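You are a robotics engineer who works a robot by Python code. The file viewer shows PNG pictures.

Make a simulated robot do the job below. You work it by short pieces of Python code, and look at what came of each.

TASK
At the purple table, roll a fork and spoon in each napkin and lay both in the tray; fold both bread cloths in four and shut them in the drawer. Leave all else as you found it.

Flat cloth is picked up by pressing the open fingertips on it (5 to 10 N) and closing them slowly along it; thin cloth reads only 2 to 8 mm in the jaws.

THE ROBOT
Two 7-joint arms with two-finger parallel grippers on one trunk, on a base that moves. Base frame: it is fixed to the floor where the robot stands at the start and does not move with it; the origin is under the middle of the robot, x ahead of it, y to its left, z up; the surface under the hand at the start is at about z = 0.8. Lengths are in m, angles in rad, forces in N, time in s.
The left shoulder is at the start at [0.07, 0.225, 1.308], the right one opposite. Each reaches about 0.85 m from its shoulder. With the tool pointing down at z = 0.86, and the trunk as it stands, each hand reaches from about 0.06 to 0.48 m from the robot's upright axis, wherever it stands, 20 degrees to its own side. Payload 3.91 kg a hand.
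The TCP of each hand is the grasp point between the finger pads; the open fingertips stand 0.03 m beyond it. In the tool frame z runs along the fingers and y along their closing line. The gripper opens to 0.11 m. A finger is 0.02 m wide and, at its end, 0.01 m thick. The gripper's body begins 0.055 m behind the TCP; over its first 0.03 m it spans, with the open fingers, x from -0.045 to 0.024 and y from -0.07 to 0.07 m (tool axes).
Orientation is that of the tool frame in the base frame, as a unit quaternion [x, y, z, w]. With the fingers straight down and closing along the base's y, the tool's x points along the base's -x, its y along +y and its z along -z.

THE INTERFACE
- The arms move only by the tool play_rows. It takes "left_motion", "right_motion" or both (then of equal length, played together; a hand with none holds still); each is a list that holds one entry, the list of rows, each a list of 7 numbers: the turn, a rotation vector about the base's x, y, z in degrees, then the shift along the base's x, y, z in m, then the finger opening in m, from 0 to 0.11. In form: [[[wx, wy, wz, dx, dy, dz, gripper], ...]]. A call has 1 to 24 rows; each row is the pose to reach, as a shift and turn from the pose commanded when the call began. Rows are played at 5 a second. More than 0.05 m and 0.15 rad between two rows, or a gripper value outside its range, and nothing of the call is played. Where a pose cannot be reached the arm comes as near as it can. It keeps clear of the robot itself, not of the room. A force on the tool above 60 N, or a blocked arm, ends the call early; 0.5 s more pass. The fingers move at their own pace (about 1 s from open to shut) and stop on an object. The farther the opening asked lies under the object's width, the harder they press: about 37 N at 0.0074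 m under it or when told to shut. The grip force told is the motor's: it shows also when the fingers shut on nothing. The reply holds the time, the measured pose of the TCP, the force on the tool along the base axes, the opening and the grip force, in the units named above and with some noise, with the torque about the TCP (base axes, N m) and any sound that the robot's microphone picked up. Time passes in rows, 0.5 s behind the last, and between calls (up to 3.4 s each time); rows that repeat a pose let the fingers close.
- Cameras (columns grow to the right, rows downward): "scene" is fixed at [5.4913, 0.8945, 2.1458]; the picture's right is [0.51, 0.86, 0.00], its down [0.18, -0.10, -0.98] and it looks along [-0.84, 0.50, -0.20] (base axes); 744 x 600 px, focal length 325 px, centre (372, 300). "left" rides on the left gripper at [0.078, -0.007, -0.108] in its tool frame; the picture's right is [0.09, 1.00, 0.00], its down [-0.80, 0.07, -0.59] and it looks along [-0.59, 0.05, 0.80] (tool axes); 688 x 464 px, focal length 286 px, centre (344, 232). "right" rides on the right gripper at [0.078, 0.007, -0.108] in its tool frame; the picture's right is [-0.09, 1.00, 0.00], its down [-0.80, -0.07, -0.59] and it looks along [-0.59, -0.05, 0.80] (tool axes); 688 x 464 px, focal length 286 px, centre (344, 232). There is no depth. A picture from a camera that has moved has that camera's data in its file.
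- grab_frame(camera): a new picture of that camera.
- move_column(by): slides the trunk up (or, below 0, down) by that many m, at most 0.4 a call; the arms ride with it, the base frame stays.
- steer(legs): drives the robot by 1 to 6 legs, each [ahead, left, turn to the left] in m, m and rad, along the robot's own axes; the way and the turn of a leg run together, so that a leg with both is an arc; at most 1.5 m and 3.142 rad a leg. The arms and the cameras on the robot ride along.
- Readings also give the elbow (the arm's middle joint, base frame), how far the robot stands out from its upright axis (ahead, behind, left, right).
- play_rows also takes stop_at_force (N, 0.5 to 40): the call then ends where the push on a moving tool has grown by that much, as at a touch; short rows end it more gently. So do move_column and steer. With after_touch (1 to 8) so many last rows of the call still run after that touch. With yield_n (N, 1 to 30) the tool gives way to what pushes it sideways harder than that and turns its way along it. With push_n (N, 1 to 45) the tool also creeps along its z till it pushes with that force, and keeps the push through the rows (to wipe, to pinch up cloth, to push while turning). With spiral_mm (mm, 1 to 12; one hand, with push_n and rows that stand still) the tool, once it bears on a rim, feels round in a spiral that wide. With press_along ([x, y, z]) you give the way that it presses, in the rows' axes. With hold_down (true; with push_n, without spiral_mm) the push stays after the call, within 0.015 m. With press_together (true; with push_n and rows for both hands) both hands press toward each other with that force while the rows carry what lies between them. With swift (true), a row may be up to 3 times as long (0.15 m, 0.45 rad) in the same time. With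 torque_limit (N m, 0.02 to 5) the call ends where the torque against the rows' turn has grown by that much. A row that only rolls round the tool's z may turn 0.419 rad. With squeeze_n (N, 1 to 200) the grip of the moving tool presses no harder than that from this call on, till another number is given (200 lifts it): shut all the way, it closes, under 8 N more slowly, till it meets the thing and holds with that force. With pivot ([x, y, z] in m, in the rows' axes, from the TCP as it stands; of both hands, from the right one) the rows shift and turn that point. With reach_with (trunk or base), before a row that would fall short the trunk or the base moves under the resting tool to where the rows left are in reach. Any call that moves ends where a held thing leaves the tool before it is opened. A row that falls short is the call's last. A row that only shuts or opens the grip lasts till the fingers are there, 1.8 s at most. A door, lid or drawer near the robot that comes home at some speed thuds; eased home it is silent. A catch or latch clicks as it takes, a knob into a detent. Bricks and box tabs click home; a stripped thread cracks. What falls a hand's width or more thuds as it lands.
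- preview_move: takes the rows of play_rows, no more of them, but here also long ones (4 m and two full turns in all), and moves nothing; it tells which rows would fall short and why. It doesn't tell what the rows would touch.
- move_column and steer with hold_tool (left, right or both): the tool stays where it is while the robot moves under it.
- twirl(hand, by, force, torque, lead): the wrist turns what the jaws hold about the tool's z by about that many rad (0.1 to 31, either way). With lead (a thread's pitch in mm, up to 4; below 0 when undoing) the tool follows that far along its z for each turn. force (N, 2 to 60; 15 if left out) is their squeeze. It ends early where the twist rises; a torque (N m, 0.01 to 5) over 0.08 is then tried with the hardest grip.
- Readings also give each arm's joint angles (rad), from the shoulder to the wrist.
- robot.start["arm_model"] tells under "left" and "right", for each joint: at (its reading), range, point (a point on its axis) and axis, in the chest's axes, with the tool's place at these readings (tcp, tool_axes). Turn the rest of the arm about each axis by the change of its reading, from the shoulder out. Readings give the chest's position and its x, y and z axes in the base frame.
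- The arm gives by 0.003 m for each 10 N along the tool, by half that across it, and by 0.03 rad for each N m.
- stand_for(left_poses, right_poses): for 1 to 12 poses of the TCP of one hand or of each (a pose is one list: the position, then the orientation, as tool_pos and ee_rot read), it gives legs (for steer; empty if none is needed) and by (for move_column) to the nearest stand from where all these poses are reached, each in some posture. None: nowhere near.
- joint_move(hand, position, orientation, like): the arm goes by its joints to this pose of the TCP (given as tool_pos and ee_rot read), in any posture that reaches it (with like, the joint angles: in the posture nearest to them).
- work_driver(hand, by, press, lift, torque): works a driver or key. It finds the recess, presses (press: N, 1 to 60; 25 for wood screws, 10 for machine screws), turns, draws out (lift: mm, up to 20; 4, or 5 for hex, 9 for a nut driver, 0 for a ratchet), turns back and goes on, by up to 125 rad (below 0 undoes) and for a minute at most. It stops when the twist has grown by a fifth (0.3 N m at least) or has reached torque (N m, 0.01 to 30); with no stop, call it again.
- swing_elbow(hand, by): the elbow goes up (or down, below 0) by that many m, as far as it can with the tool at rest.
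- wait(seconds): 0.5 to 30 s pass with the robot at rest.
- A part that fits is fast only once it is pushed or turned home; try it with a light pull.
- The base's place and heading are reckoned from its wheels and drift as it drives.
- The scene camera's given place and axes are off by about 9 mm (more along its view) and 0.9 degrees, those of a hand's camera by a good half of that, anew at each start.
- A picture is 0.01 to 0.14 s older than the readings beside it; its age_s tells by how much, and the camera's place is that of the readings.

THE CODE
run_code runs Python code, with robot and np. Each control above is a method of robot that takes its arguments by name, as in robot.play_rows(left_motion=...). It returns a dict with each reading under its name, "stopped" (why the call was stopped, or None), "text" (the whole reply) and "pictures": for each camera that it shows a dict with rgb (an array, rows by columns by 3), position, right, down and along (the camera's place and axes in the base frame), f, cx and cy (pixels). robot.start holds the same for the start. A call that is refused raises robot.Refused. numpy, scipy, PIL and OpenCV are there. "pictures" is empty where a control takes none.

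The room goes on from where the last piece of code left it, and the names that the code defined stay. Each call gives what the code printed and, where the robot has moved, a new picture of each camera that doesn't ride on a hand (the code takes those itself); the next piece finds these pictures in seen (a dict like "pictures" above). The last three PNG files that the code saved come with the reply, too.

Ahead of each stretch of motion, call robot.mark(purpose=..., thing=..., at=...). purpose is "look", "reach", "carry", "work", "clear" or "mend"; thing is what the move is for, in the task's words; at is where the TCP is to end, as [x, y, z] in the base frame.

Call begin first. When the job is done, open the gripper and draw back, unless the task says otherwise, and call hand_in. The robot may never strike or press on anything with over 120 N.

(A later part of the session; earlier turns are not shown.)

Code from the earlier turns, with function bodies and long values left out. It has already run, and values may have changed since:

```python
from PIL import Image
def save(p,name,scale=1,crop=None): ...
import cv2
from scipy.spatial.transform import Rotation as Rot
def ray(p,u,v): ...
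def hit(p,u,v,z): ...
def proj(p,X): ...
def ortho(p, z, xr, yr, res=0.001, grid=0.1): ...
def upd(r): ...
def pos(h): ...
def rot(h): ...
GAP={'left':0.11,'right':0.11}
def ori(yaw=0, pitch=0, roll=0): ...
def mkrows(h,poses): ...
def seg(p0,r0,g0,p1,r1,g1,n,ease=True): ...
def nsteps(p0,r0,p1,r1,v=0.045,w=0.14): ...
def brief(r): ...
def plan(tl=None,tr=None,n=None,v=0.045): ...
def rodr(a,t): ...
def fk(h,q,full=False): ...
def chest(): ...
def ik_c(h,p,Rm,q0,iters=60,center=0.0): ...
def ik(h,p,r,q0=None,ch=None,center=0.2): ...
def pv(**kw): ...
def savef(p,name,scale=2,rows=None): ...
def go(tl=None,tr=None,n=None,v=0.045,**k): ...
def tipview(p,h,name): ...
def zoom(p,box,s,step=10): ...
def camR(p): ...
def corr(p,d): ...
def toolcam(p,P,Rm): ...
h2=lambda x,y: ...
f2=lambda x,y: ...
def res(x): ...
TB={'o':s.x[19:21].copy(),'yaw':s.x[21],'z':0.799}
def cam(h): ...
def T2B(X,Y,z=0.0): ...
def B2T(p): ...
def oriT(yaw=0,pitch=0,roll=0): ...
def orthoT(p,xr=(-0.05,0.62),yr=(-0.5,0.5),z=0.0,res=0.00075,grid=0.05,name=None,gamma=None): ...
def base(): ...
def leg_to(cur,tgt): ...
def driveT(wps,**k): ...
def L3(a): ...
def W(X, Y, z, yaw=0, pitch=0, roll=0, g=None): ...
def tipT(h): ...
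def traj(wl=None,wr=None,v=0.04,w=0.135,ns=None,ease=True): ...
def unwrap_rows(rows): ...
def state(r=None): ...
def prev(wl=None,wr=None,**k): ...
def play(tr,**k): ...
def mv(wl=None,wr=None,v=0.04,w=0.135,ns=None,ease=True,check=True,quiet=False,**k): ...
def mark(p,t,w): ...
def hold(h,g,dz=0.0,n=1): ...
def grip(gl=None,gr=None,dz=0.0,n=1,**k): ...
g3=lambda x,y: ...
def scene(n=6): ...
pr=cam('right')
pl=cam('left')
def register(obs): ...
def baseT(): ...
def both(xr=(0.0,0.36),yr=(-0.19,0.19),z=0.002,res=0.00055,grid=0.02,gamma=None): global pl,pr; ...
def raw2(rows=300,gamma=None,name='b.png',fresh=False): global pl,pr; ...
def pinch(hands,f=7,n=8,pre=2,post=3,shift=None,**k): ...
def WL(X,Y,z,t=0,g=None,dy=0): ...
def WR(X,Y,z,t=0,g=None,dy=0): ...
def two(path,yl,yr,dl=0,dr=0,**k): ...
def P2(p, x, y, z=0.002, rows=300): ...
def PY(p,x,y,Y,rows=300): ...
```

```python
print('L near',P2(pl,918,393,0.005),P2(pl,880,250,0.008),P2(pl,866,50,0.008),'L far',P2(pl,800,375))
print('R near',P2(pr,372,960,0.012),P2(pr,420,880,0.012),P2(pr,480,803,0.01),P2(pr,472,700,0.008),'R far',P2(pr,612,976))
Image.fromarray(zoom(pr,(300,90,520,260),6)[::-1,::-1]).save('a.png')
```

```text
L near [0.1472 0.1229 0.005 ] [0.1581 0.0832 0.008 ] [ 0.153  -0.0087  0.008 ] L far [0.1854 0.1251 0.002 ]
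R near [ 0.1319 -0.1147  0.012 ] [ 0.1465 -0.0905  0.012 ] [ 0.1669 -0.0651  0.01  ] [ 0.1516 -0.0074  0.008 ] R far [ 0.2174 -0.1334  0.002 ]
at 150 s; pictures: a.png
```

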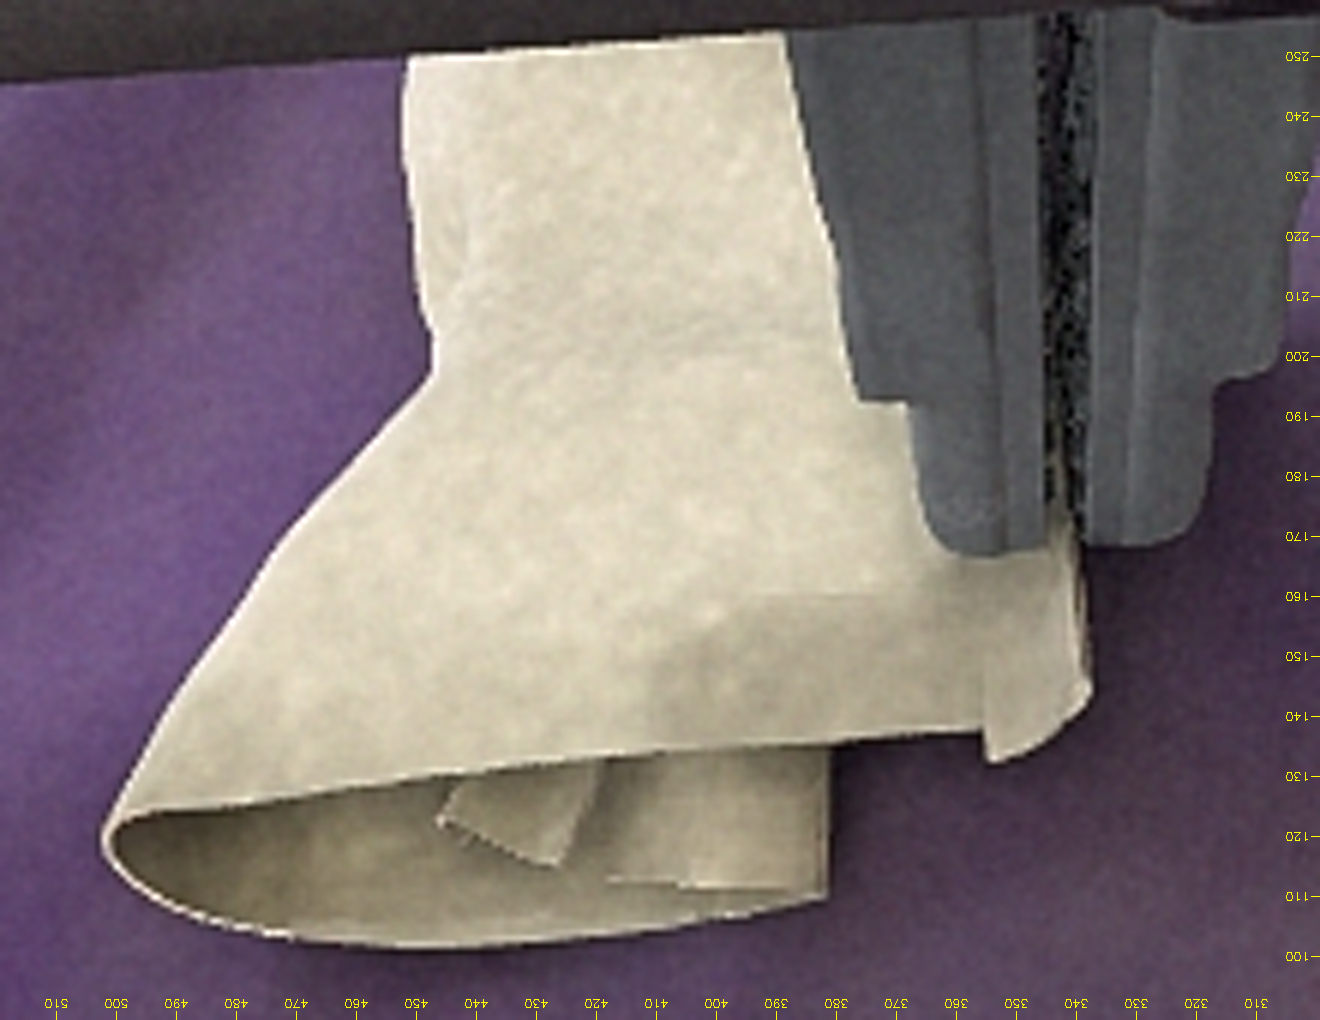

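```python
r=mv([WL(0.237,0.10,0.018,-27,0.025)],[WR(0.254,-0.103,0.02,-24,0.025)],ns=[3],ease=False,quiet=True)
mark('reach','napkin roll',WL(0.18,0.07,0.005))
r=mv([WL(0.243,0.10,0.045,-18),WL(0.185,0.095,0.10,0,0.085)],[WR(0.26,-0.103,0.048,-15),WR(0.195,-0.085,0.10,0,0.095)])
both((0.06,0.32),(-0.17,0.15),res=0.00047,gamma=1.5); raw2(gamma=1.5)
```

```text
t=153.2 stop=None
 l tip=[0.1844, 0.0946, 0.1007] ypr=[-90.4, 0.2, 0.1] F=[-1.3, 0.8, 1.4] gap=0.0847 grip=0.0 q=[1.82, 0.49, -2.02, 1.92, -1.18, 0.09, 1.39]
 r tip=[0.1945, -0.0847, 0.1002] ypr=[90.0, 0.3, -0.0] F=[-1.2, 0.4, -0.3] gap=0.0954 grip=0.2 q=[1.88, 0.42, -2.09, 1.87, -1.11, 0.15, 1.41]
 note: ['stops so far: 1']
at 153 s; pictures: scene, a.png, b.png
```

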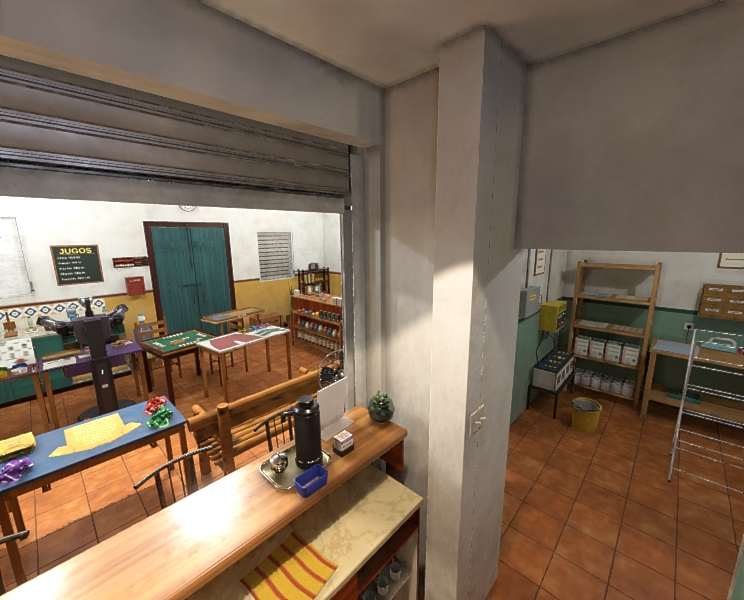

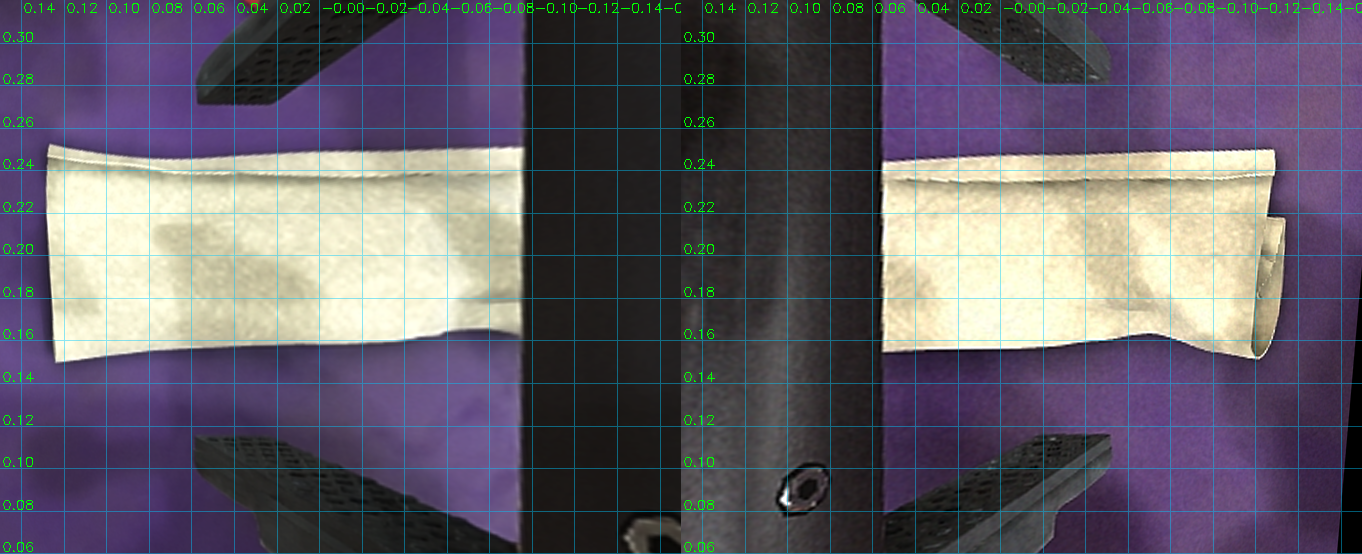

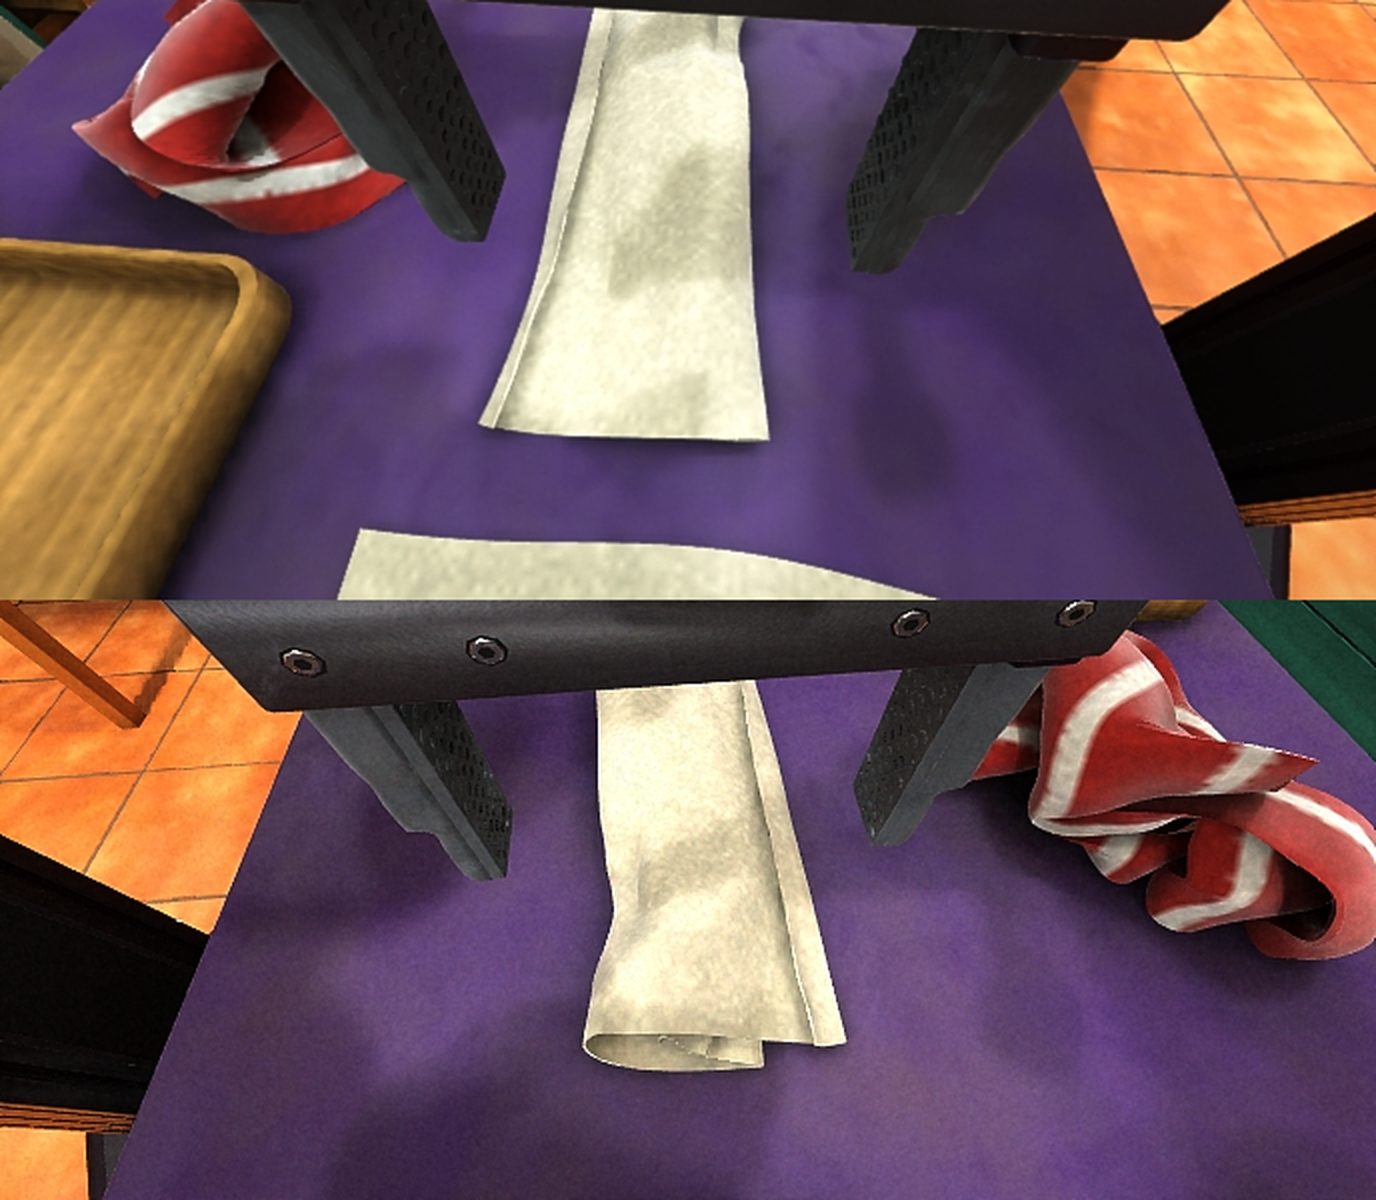

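```python
def WLp(X,Y,z,t=0,g=None,p=8): return (lambda r:(T2B(X,Y,z)-r.apply([0,0,0.03]),r,g))(Rot.from_euler('z',TB['yaw'])*Rot.from_euler('y',-t,degrees=True)*ori(-90,p,0))
def WRp(X,Y,z,t=0,g=None,p=8): return (lambda r:(T2B(X,Y,z)-r.apply([0,0,0.03]),r,g))(Rot.from_euler('z',TB['yaw'])*Rot.from_euler('y',-t,degrees=True)*ori(90,p,0))
r=mv([WLp(0.175,0.055,0.04,0,0.058),WLp(0.175,0.055,0.0045,0,0.058)],[WRp(0.185,-0.06,0.04,0,0.07),WRp(0.185,-0.06,0.005,0,0.07)],ns=[4,5])
raw2(fresh=True,gamma=1.5,name='c.png')
r=mv([WLp(0.175,0.055,0.0045,0,0.05),WLp(0.193,0.055,0.0045,0,0.016),WLp(0.194,0.055,0.0045,0,0.012)],[WRp(0.185,-0.06,0.005,0,0.064),WRp(0.198,-0.06,0.005,0,0.034),WRp(0.199,-0.06,0.005,0,0.03)],ns=[2,9,4],ease=False,squeeze_n=12)
raw2(fresh=True,gamma=1.5)
```

```text
t=156.3 stop=None
 l tip=[0.1751, 0.0546, 0.0039] ypr=[-89.9, 7.9, -0.4] F=[-2.8, 0.2, -0.7] gap=0.0578 grip=0.1 q=[1.59, 0.44, -2.09, 1.79, -0.94, -0.05, 1.32]
 r tip=[0.1851, -0.0606, 0.0049] ypr=[90.0, 7.9, -0.1] F=[-1.5, -1.8, -1.0] gap=0.0712 grip=0.1 q=[1.65, 0.42, -2.16, 1.78, -0.87, -0.01, 1.32]
 note: ['stops so far: 1']
t=159.9 stop=stopped in row 12 (left hand): the held thing left the tool; the commanded pose is now the measured one
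 l tip=[0.1932, 0.0548, 0.0052] ypr=[-90.1, 8.0, 0.1] F=[-1.6, 0.8, 0.3] gap=0.0144 grip=1.2 q=[1.59, 0.43, -2.08, 1.74, -0.94, -0.03, 1.28]
 r tip=[0.1985, -0.0593, 0.0056] ypr=[90.2, 7.9, -0.0] F=[0.0, -1.2, -2.4] gap=0.0327 grip=0.0 q=[1.64, 0.4, -2.16, 1.73, -0.88, 0.02, 1.3]
 note: ['stops so far: 1', 'stopped in row 12 (left hand): the held thing left the tool; the commanded pose is now the measured one']
at 161 s; pictures: scene, c.png, b.png
```

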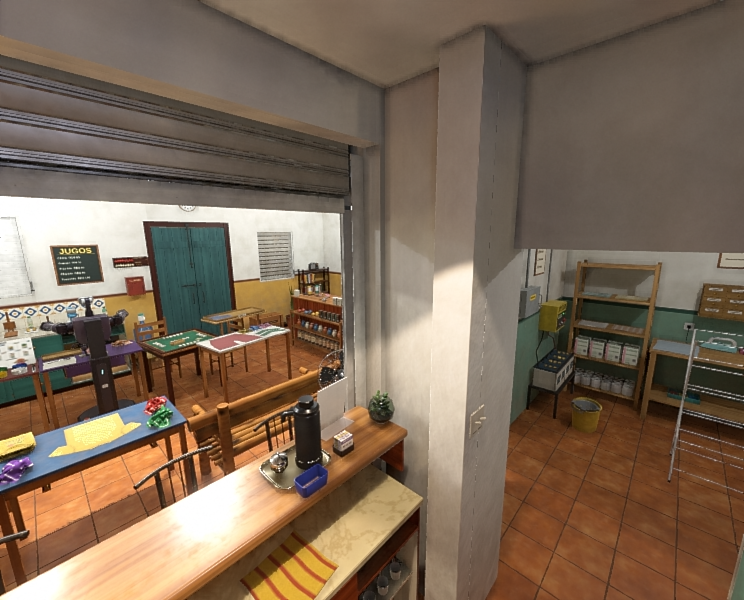

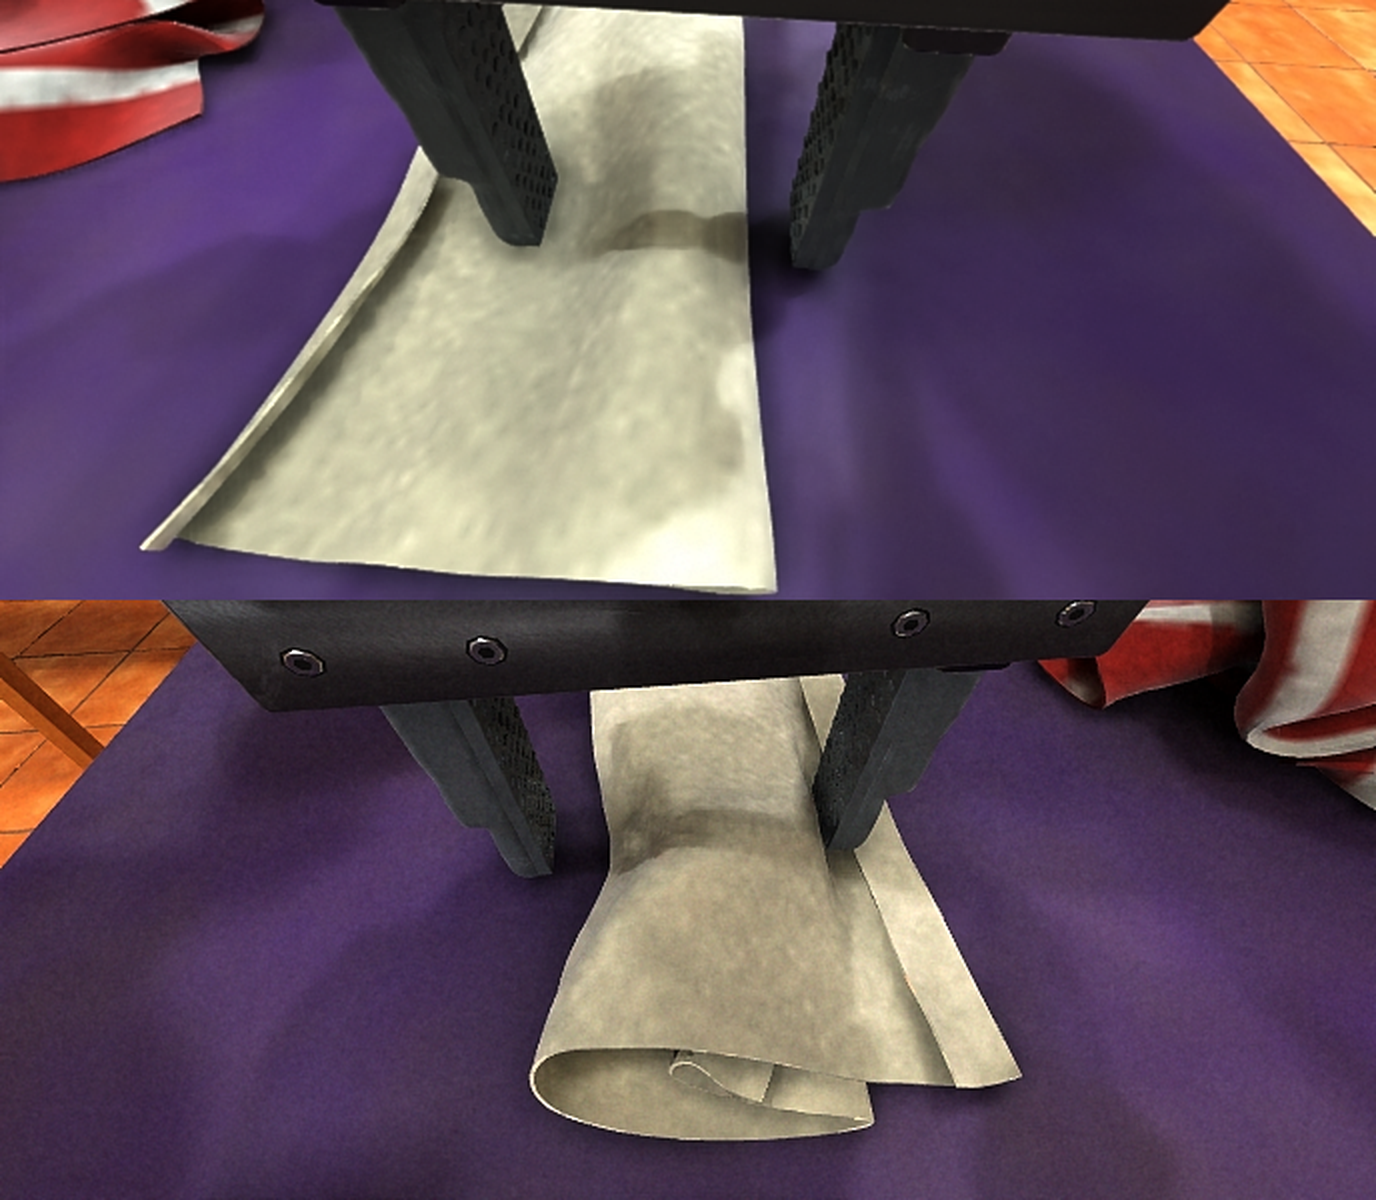

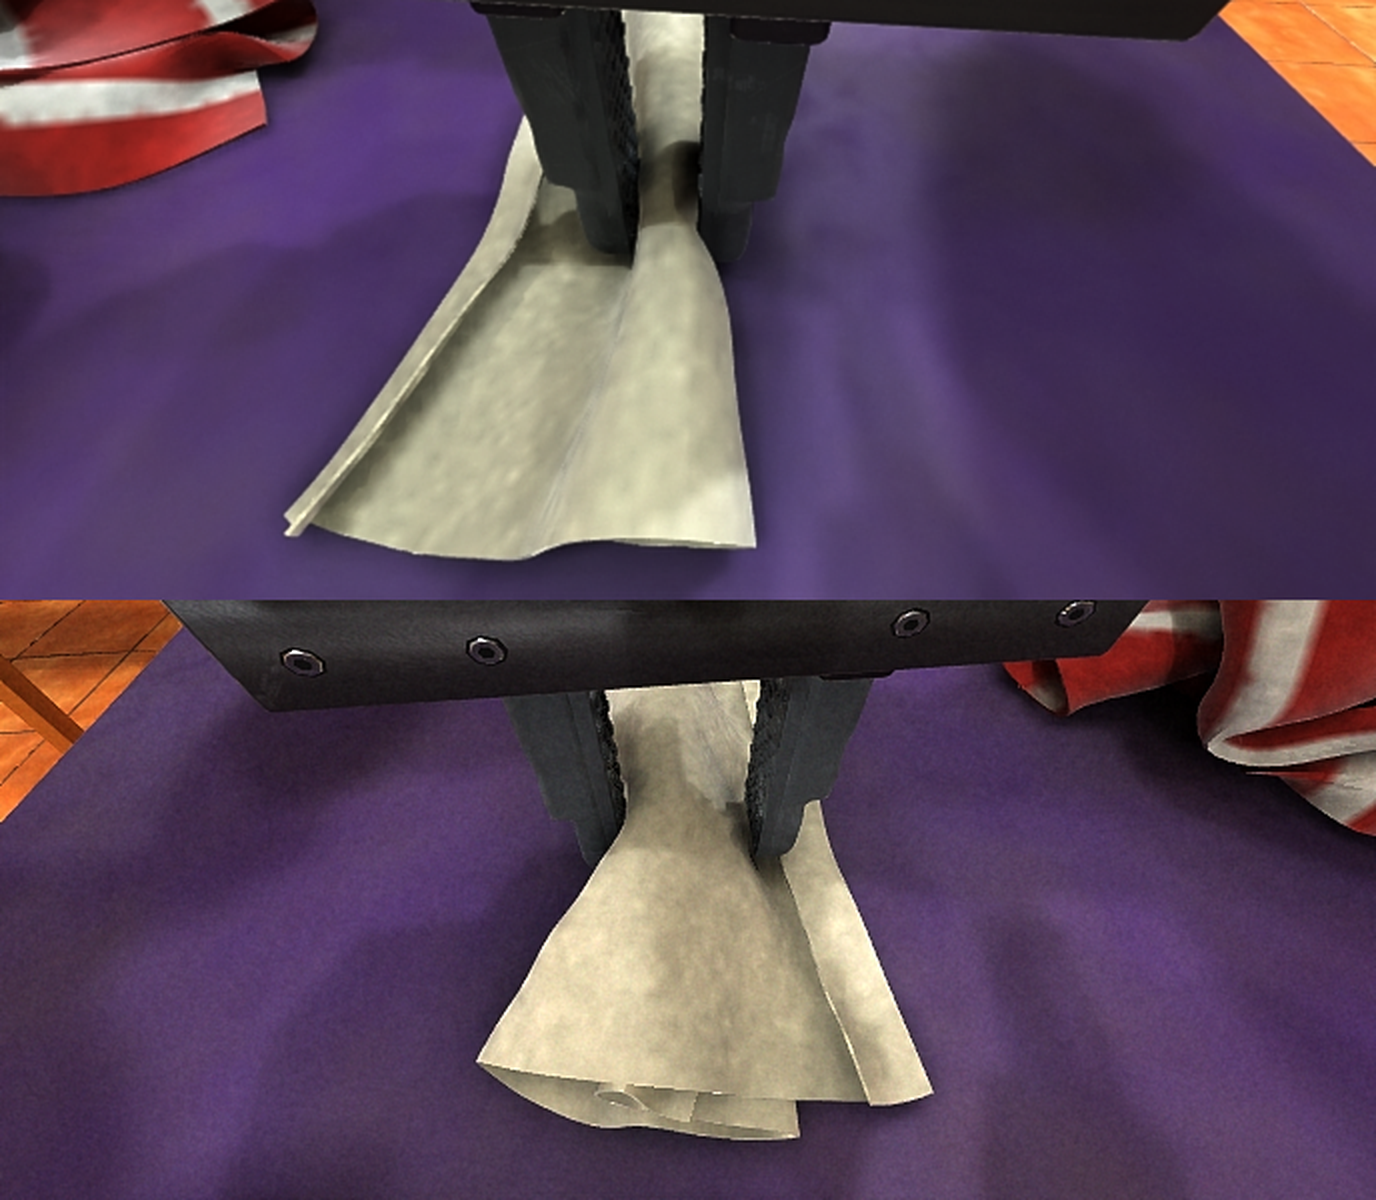

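```python
GAP['left']=0.0144; GAP['right']=0.0327
r=grip(0.0,0.0,n=6,squeeze_n=12)
raw2(fresh=True,gamma=1.5)
```

```text
t=167.5 stop=None
 l tip=[0.1942, 0.0553, 0.0058] ypr=[-89.5, 8.0, 0.2] F=[-4.9, -1.3, 3.3] gap=0.0086 grip=19.8 q=[1.59, 0.43, -2.08, 1.73, -0.94, -0.03, 1.29]
 r tip=[0.1979, -0.0592, 0.0064] ypr=[90.5, 8.0, -0.1] F=[0.3, 1.5, 0.7] gap=0.0167 grip=10.6 q=[1.64, 0.41, -2.15, 1.73, -0.88, 0.02, 1.29]
 note: ['stops so far: 1']
at 168 s; pictures: scene, b.png
```

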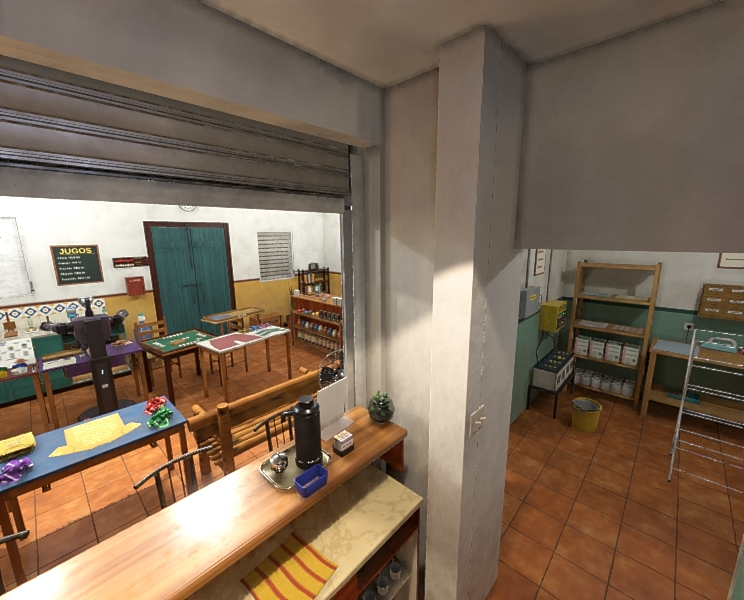

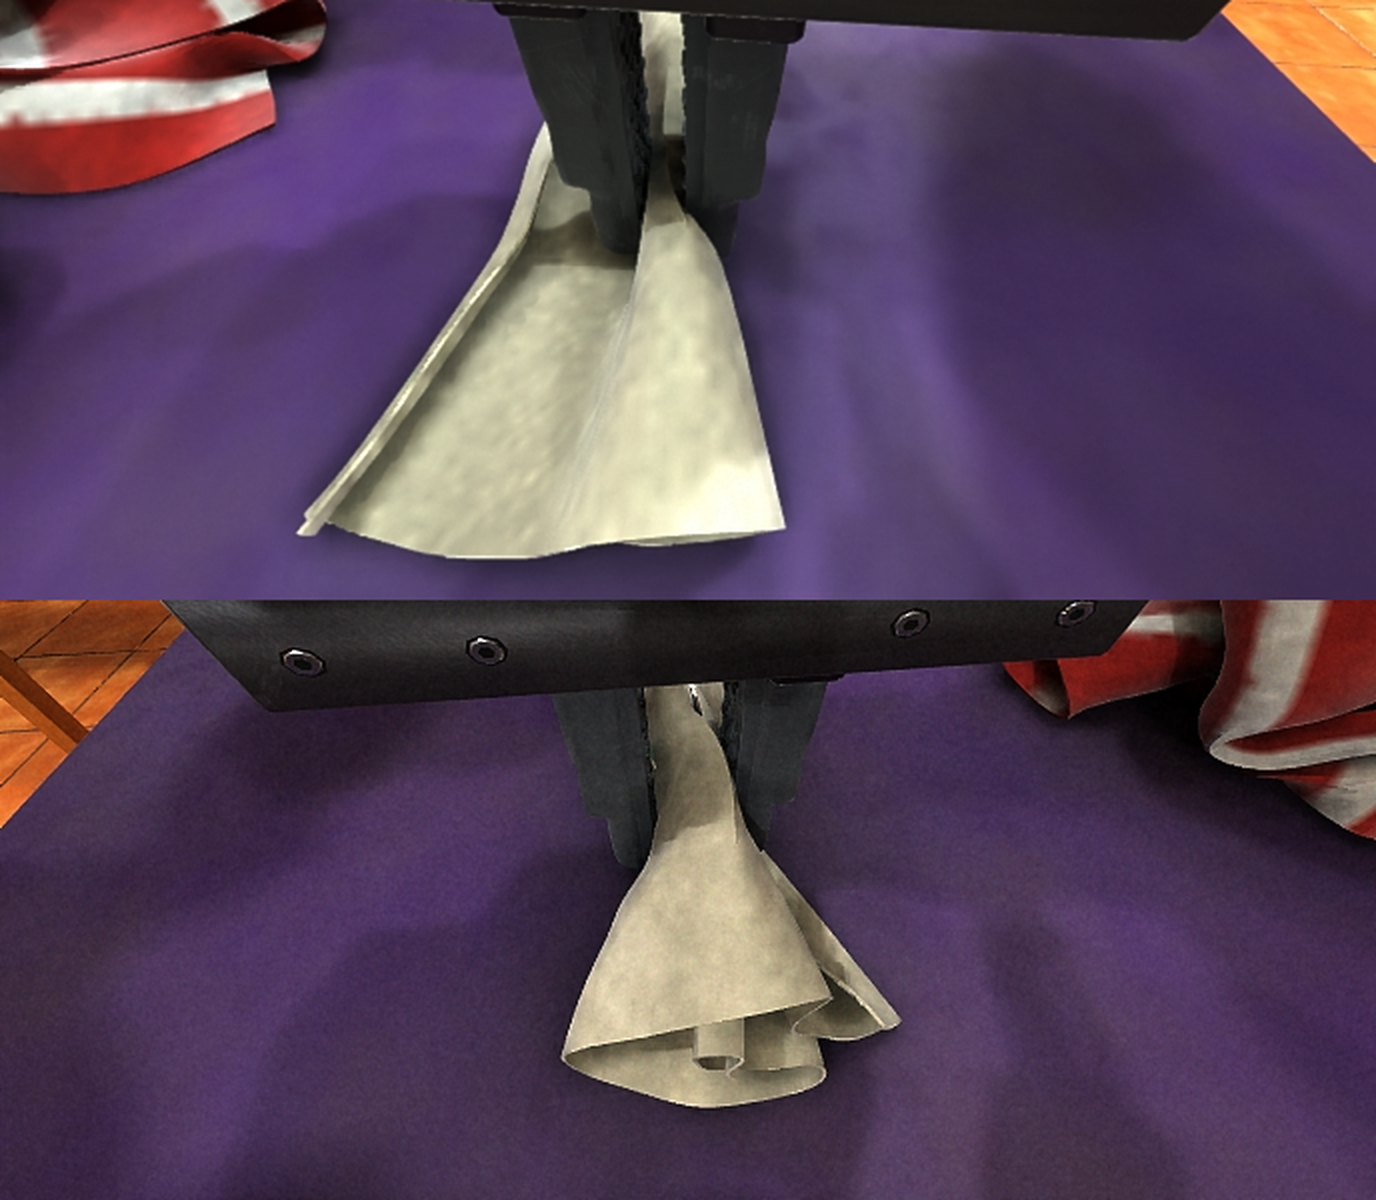

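```python
def zf(p,box,s=6,gamma=1.3):
    # box in the raw2 picture's coordinates of one camera (1376 x 600)
    x0,y0,x1,y1=box; a=p['rgb'][:300][::-1,::-1][y0//2:y1//2,x0//2:x1//2]
    a=(255*(a/255.)**gamma).astype(np.uint8)
    return cv2.resize(np.ascontiguousarray(a),None,fx=s,fy=s,interpolation=cv2.INTER_CUBIC)
Image.fromarray(np.hstack([zf(pl,(560,0,780,280)),zf(pr,(580,40,800,320))])).save('a.png')
```

```text
at 168 s; pictures: a.png
```

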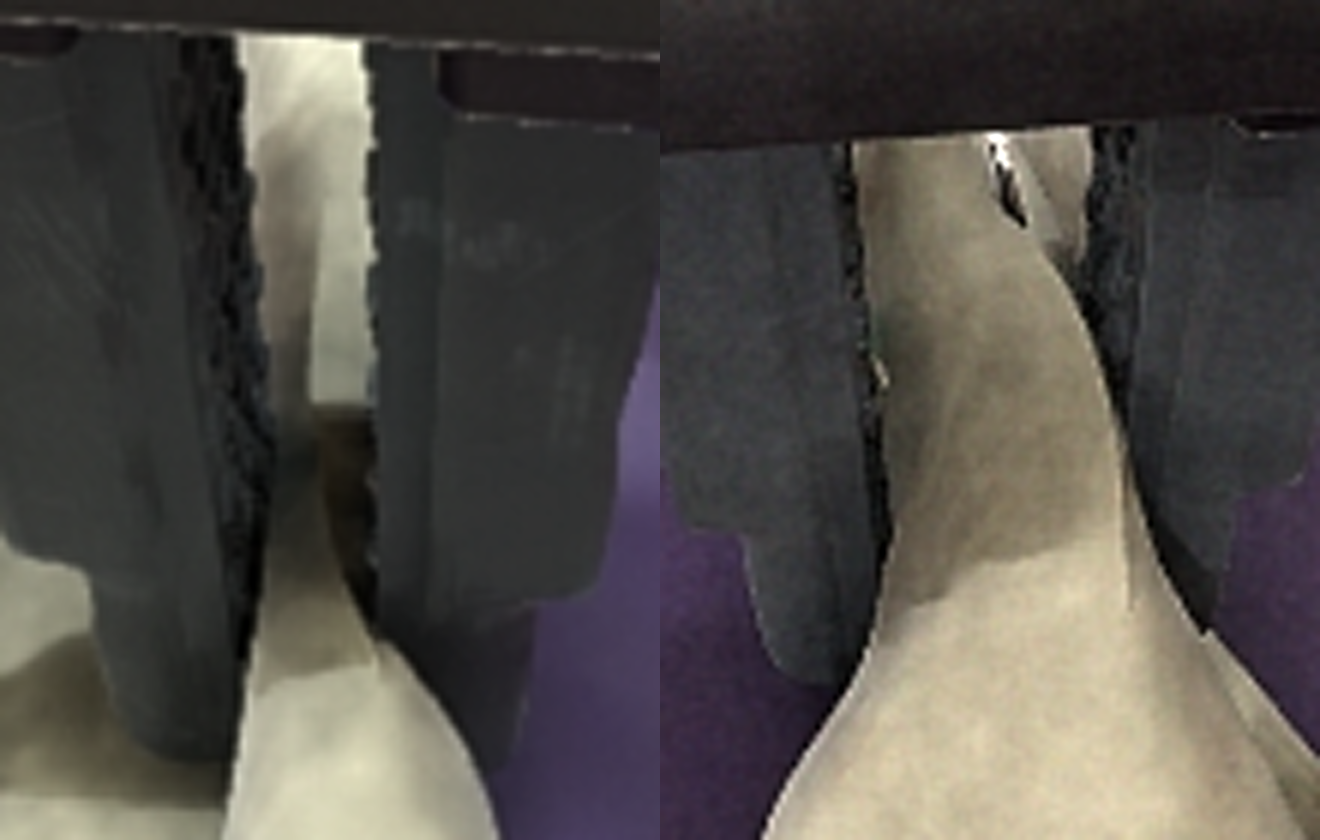

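```python
mark('work','napkin roll',WLp(0.2,0.055,0.07))
r=mv([WLp(0.194,0.055,0.03),WLp(0.194,0.055,0.065,15)],[WRp(0.198,-0.0595,0.03),WRp(0.198,-0.0595,0.065,15)],v=0.015,w=0.08)
raw2(fresh=True,gamma=1.5)
```

```text
t=170.7 stop=None
 l tip=[0.1944, 0.0549, 0.0644] ypr=[-91.8, 7.7, 15.1] F=[-5.3, -1.7, 0.2] gap=0.0078 grip=17.0 q=[1.7, 0.51, -2.04, 2.02, -0.98, -0.32, 1.42]
 r tip=[0.1965, -0.0597, 0.063] ypr=[92.1, 7.5, -14.8] F=[2.6, 0.3, -3.2] gap=0.0152 grip=9.7 q=[1.78, 0.49, -2.13, 2.02, -0.91, -0.27, 1.43]
 note: ['stops so far: 1']
at 171 s; pictures: scene, b.png
```

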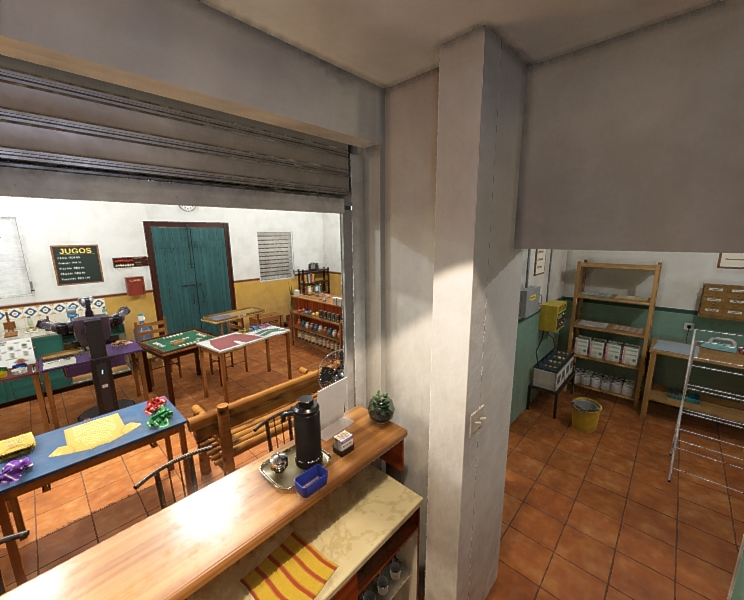

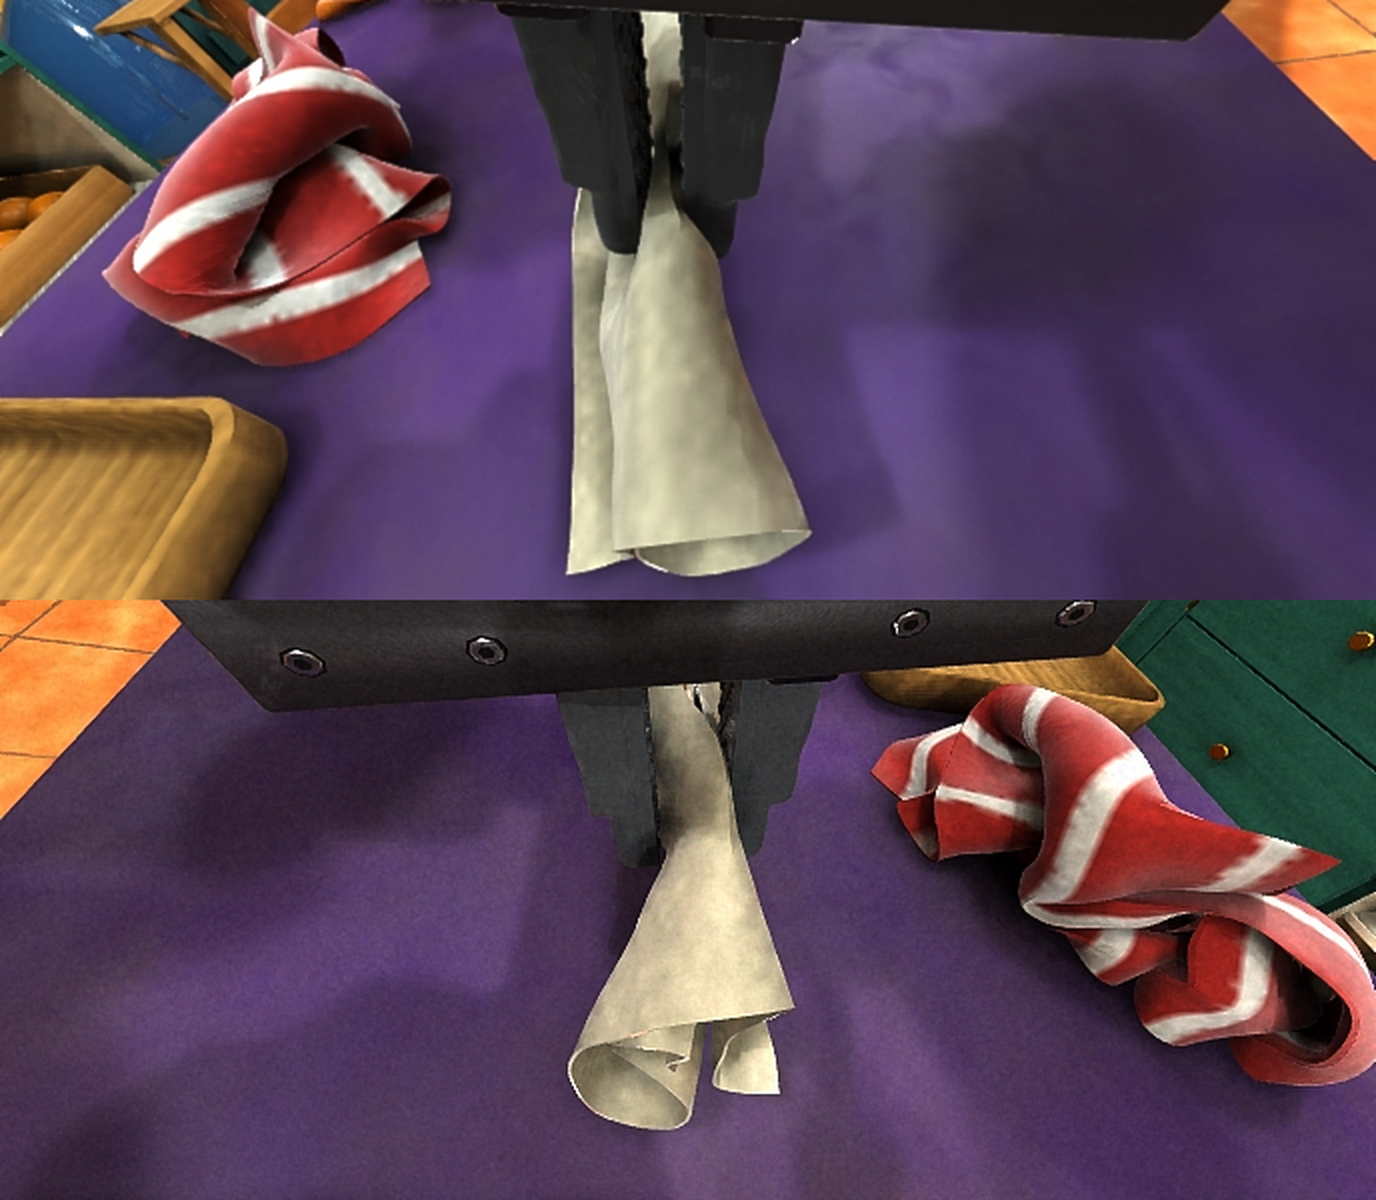

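```python
mark('carry','napkin roll',WLp(0.475,0.32,0.02,35))
r=mv([WLp(0.22,0.055,0.105,15)],[WRp(0.2235,-0.0595,0.105,15)],v=0.02,quiet=True)
r=driveT([(-0.238,0.255,0)]); state()
both((0.2,0.6),(0.05,0.5),res=0.00066,gamma=1.2,grid=0.05)
```

```text
legs [[0.005, 0.251, 0.004]]
t=175.4 stop=None
 l p=[0.7497, -0.4212, 0.9334] F=[-4.0, -1.2, 2.7] gap=0.0082 grip=17.8 elbow=[0.95, -0.673, 1.291]
 r p=[0.7098, -0.3042, 0.9331] F=[3.3, 2.2, -4.3] gap=0.0154 grip=10.3 elbow=[0.744, 0.011, 1.306]
baseT [-0.235  0.248] 0.4
t=175.4 stop=None
 l tip=[0.2235, 0.3088, 0.1052] ypr=[-91.9, 7.6, 15.2] F=[-4.0, -1.2, 2.7] gap=0.0082 grip=17.8 q=[1.79, 0.52, -2.0, 1.99, -1.03, -0.2, 1.4]
 r tip=[0.2285, 0.1935, 0.1049] ypr=[92.5, 7.5, -15.2] F=[3.3, 2.2, -4.3] gap=0.0154 grip=10.3 q=[1.85, 0.51, -2.07, 1.99, -0.97, -0.16, 1.41]
 note: ['stops so far: 1']
at 176 s; pictures: scene, a.png
```

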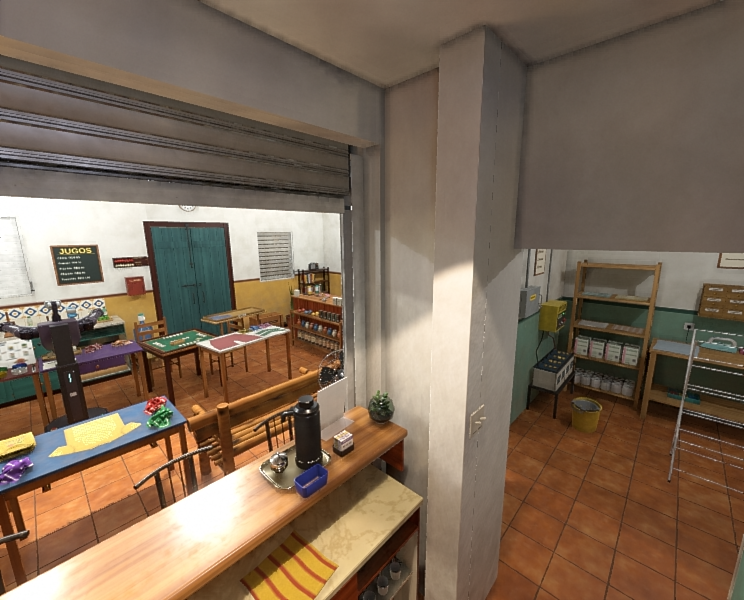

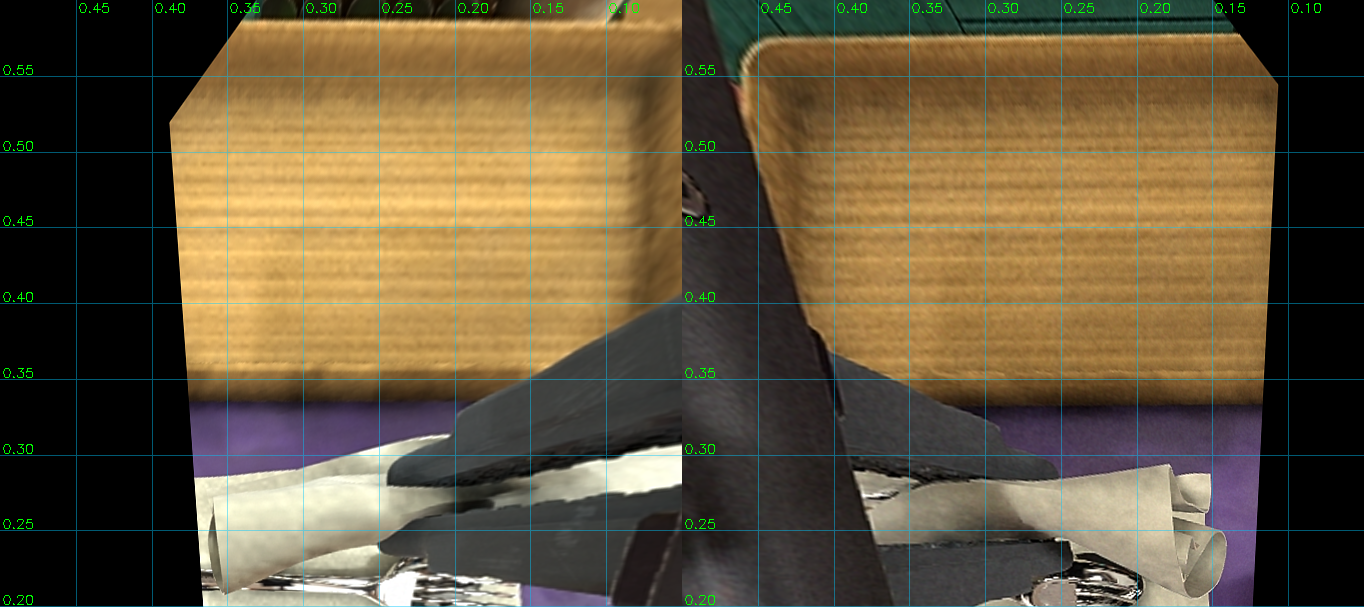

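```python
def roll_path(path,yl,yr,dr=0.0035,gl=None,gr=None,**k):
    return mv([WLp(p[0],yl,p[1],p[2],gl) for p in path],[WRp(p[0]+dr,yr,p[1],p[2],gr) for p in path],**k)
r=roll_path([(0.38,0.10,15),(0.415,0.058,15)],0.3155,0.2005,v=0.03,quiet=True)
r=roll_path([(0.44,0.036,22),(0.465,0.026,32),(0.482,0.023,42)],0.3155,0.2005,v=0.01,w=0.07)
raw2(fresh=True,gamma=1.5)
```

```text
t=185.0 stop=None
 l tip=[0.4822, 0.3148, 0.0244] ypr=[-95.4, 6.1, 42.2] F=[-2.5, -0.4, 3.9] gap=0.0078 grip=16.3 q=[1.5, 0.25, -2.18, 1.13, -0.41, -0.33, 0.86]
 r tip=[0.4859, 0.1992, 0.0227] ypr=[95.2, 5.8, -42.2] F=[2.8, 2.5, -2.1] gap=0.0148 grip=11.1 q=[1.49, 0.21, -2.19, 1.1, -0.42, -0.33, 0.89]
 note: ['stops so far: 1']
at 185 s; pictures: scene, b.png
```

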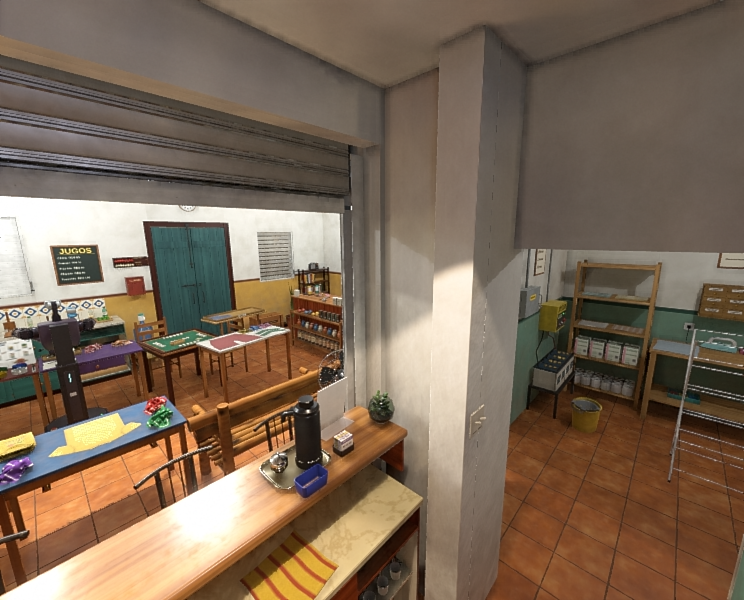

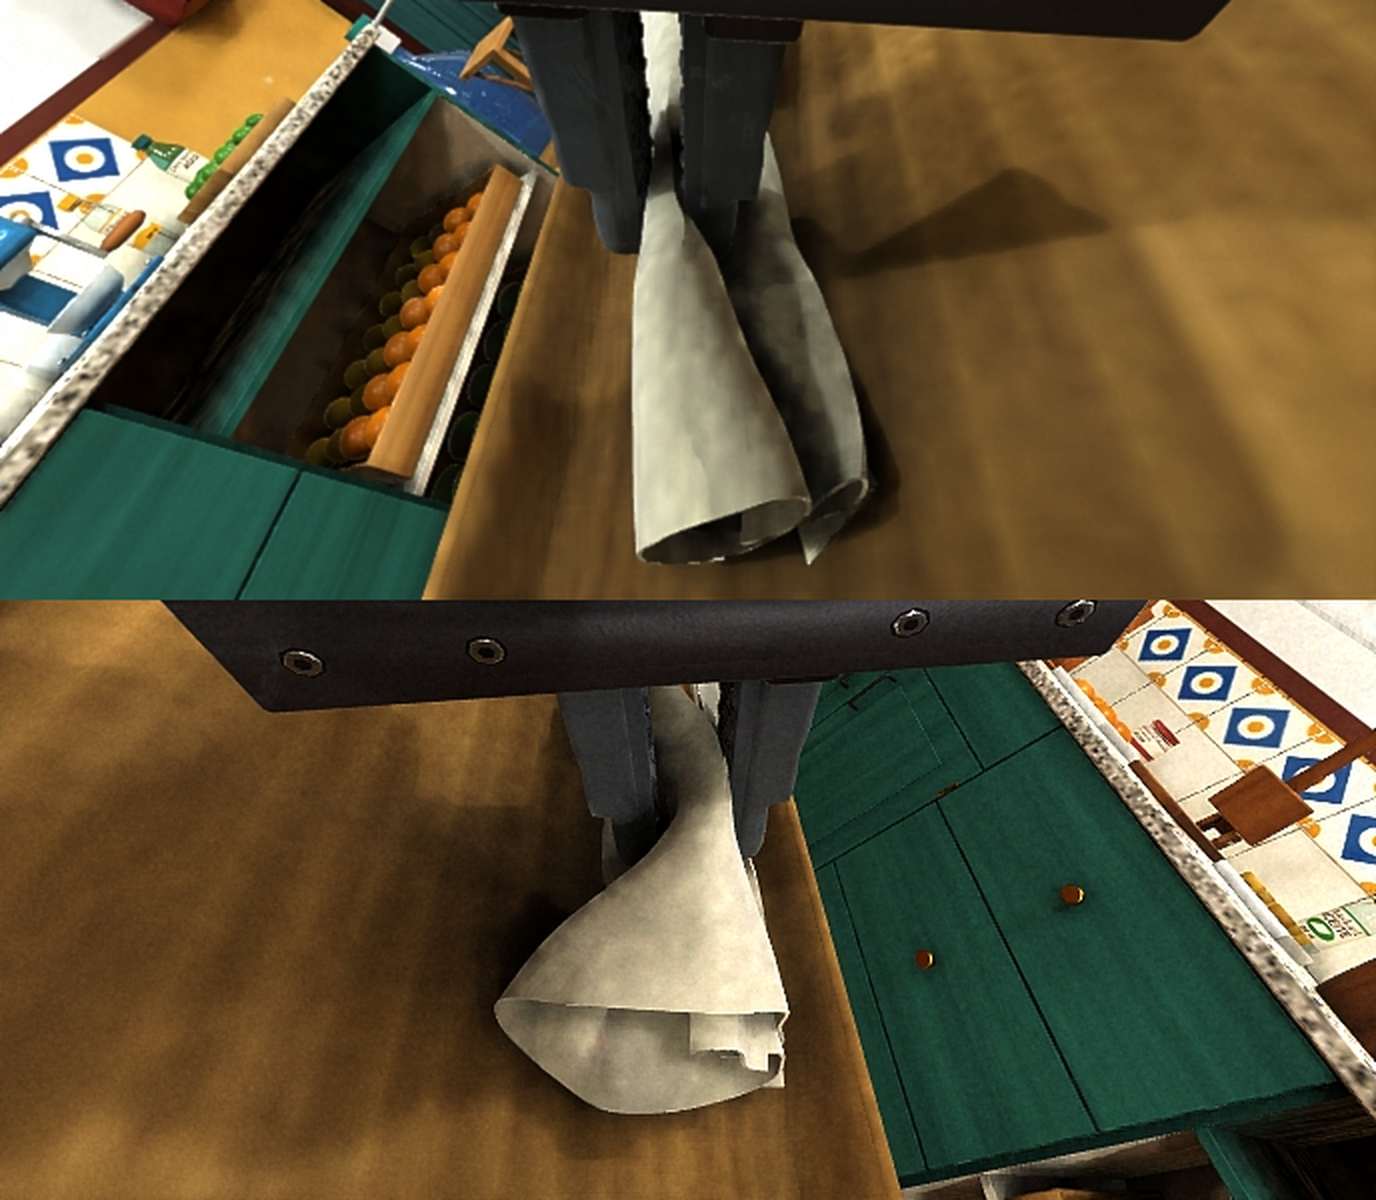

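```python
robot.mark(purpose='clear',thing='napkin roll',at=L3(pos('left')+[0,0,0.1]))
GAP['left']=0.008; GAP['right']=0.015
r=mv([WLp(0.482,0.3155,0.028,42,0.028)],[WRp(0.4855,0.2005,0.03,42,0.038)],ns=[4],ease=False,quiet=True,squeeze_n=25)
raw2(fresh=True,gamma=1.2,name='c.png')
r=mv([WLp(0.455,0.3155,0.06,38,0.035),WLp(0.40,0.33,0.14,15,0.06,0)],[WRp(0.455,0.2005,0.064,38,0.042),WRp(0.40,0.18,0.14,15,0.06,0)],ns=[4,None])
both((0.3,0.6),(0.06,0.46),z=0.015,res=0.00058,gamma=1.2,grid=0.02); raw2(gamma=1.2)
```

```text
t=190.3 stop=None
 l tip=[0.4, 0.3304, 0.1399] ypr=[-90.3, 0.2, 15.1] F=[-2.8, 1.5, 0.7] gap=0.0597 grip=0.0 q=[1.79, 0.24, -2.01, 1.23, -1.12, 0.11, 1.02]
 r tip=[0.4, 0.1802, 0.1396] ypr=[89.7, -0.2, -14.9] F=[-0.8, -0.2, 0.5] gap=0.0606 grip=0.1 q=[1.79, 0.22, -2.01, 1.22, -1.13, 0.11, 1.04]
 note: ['stops so far: 1']
at 190 s; pictures: scene, c.png, a.png, b.png
```

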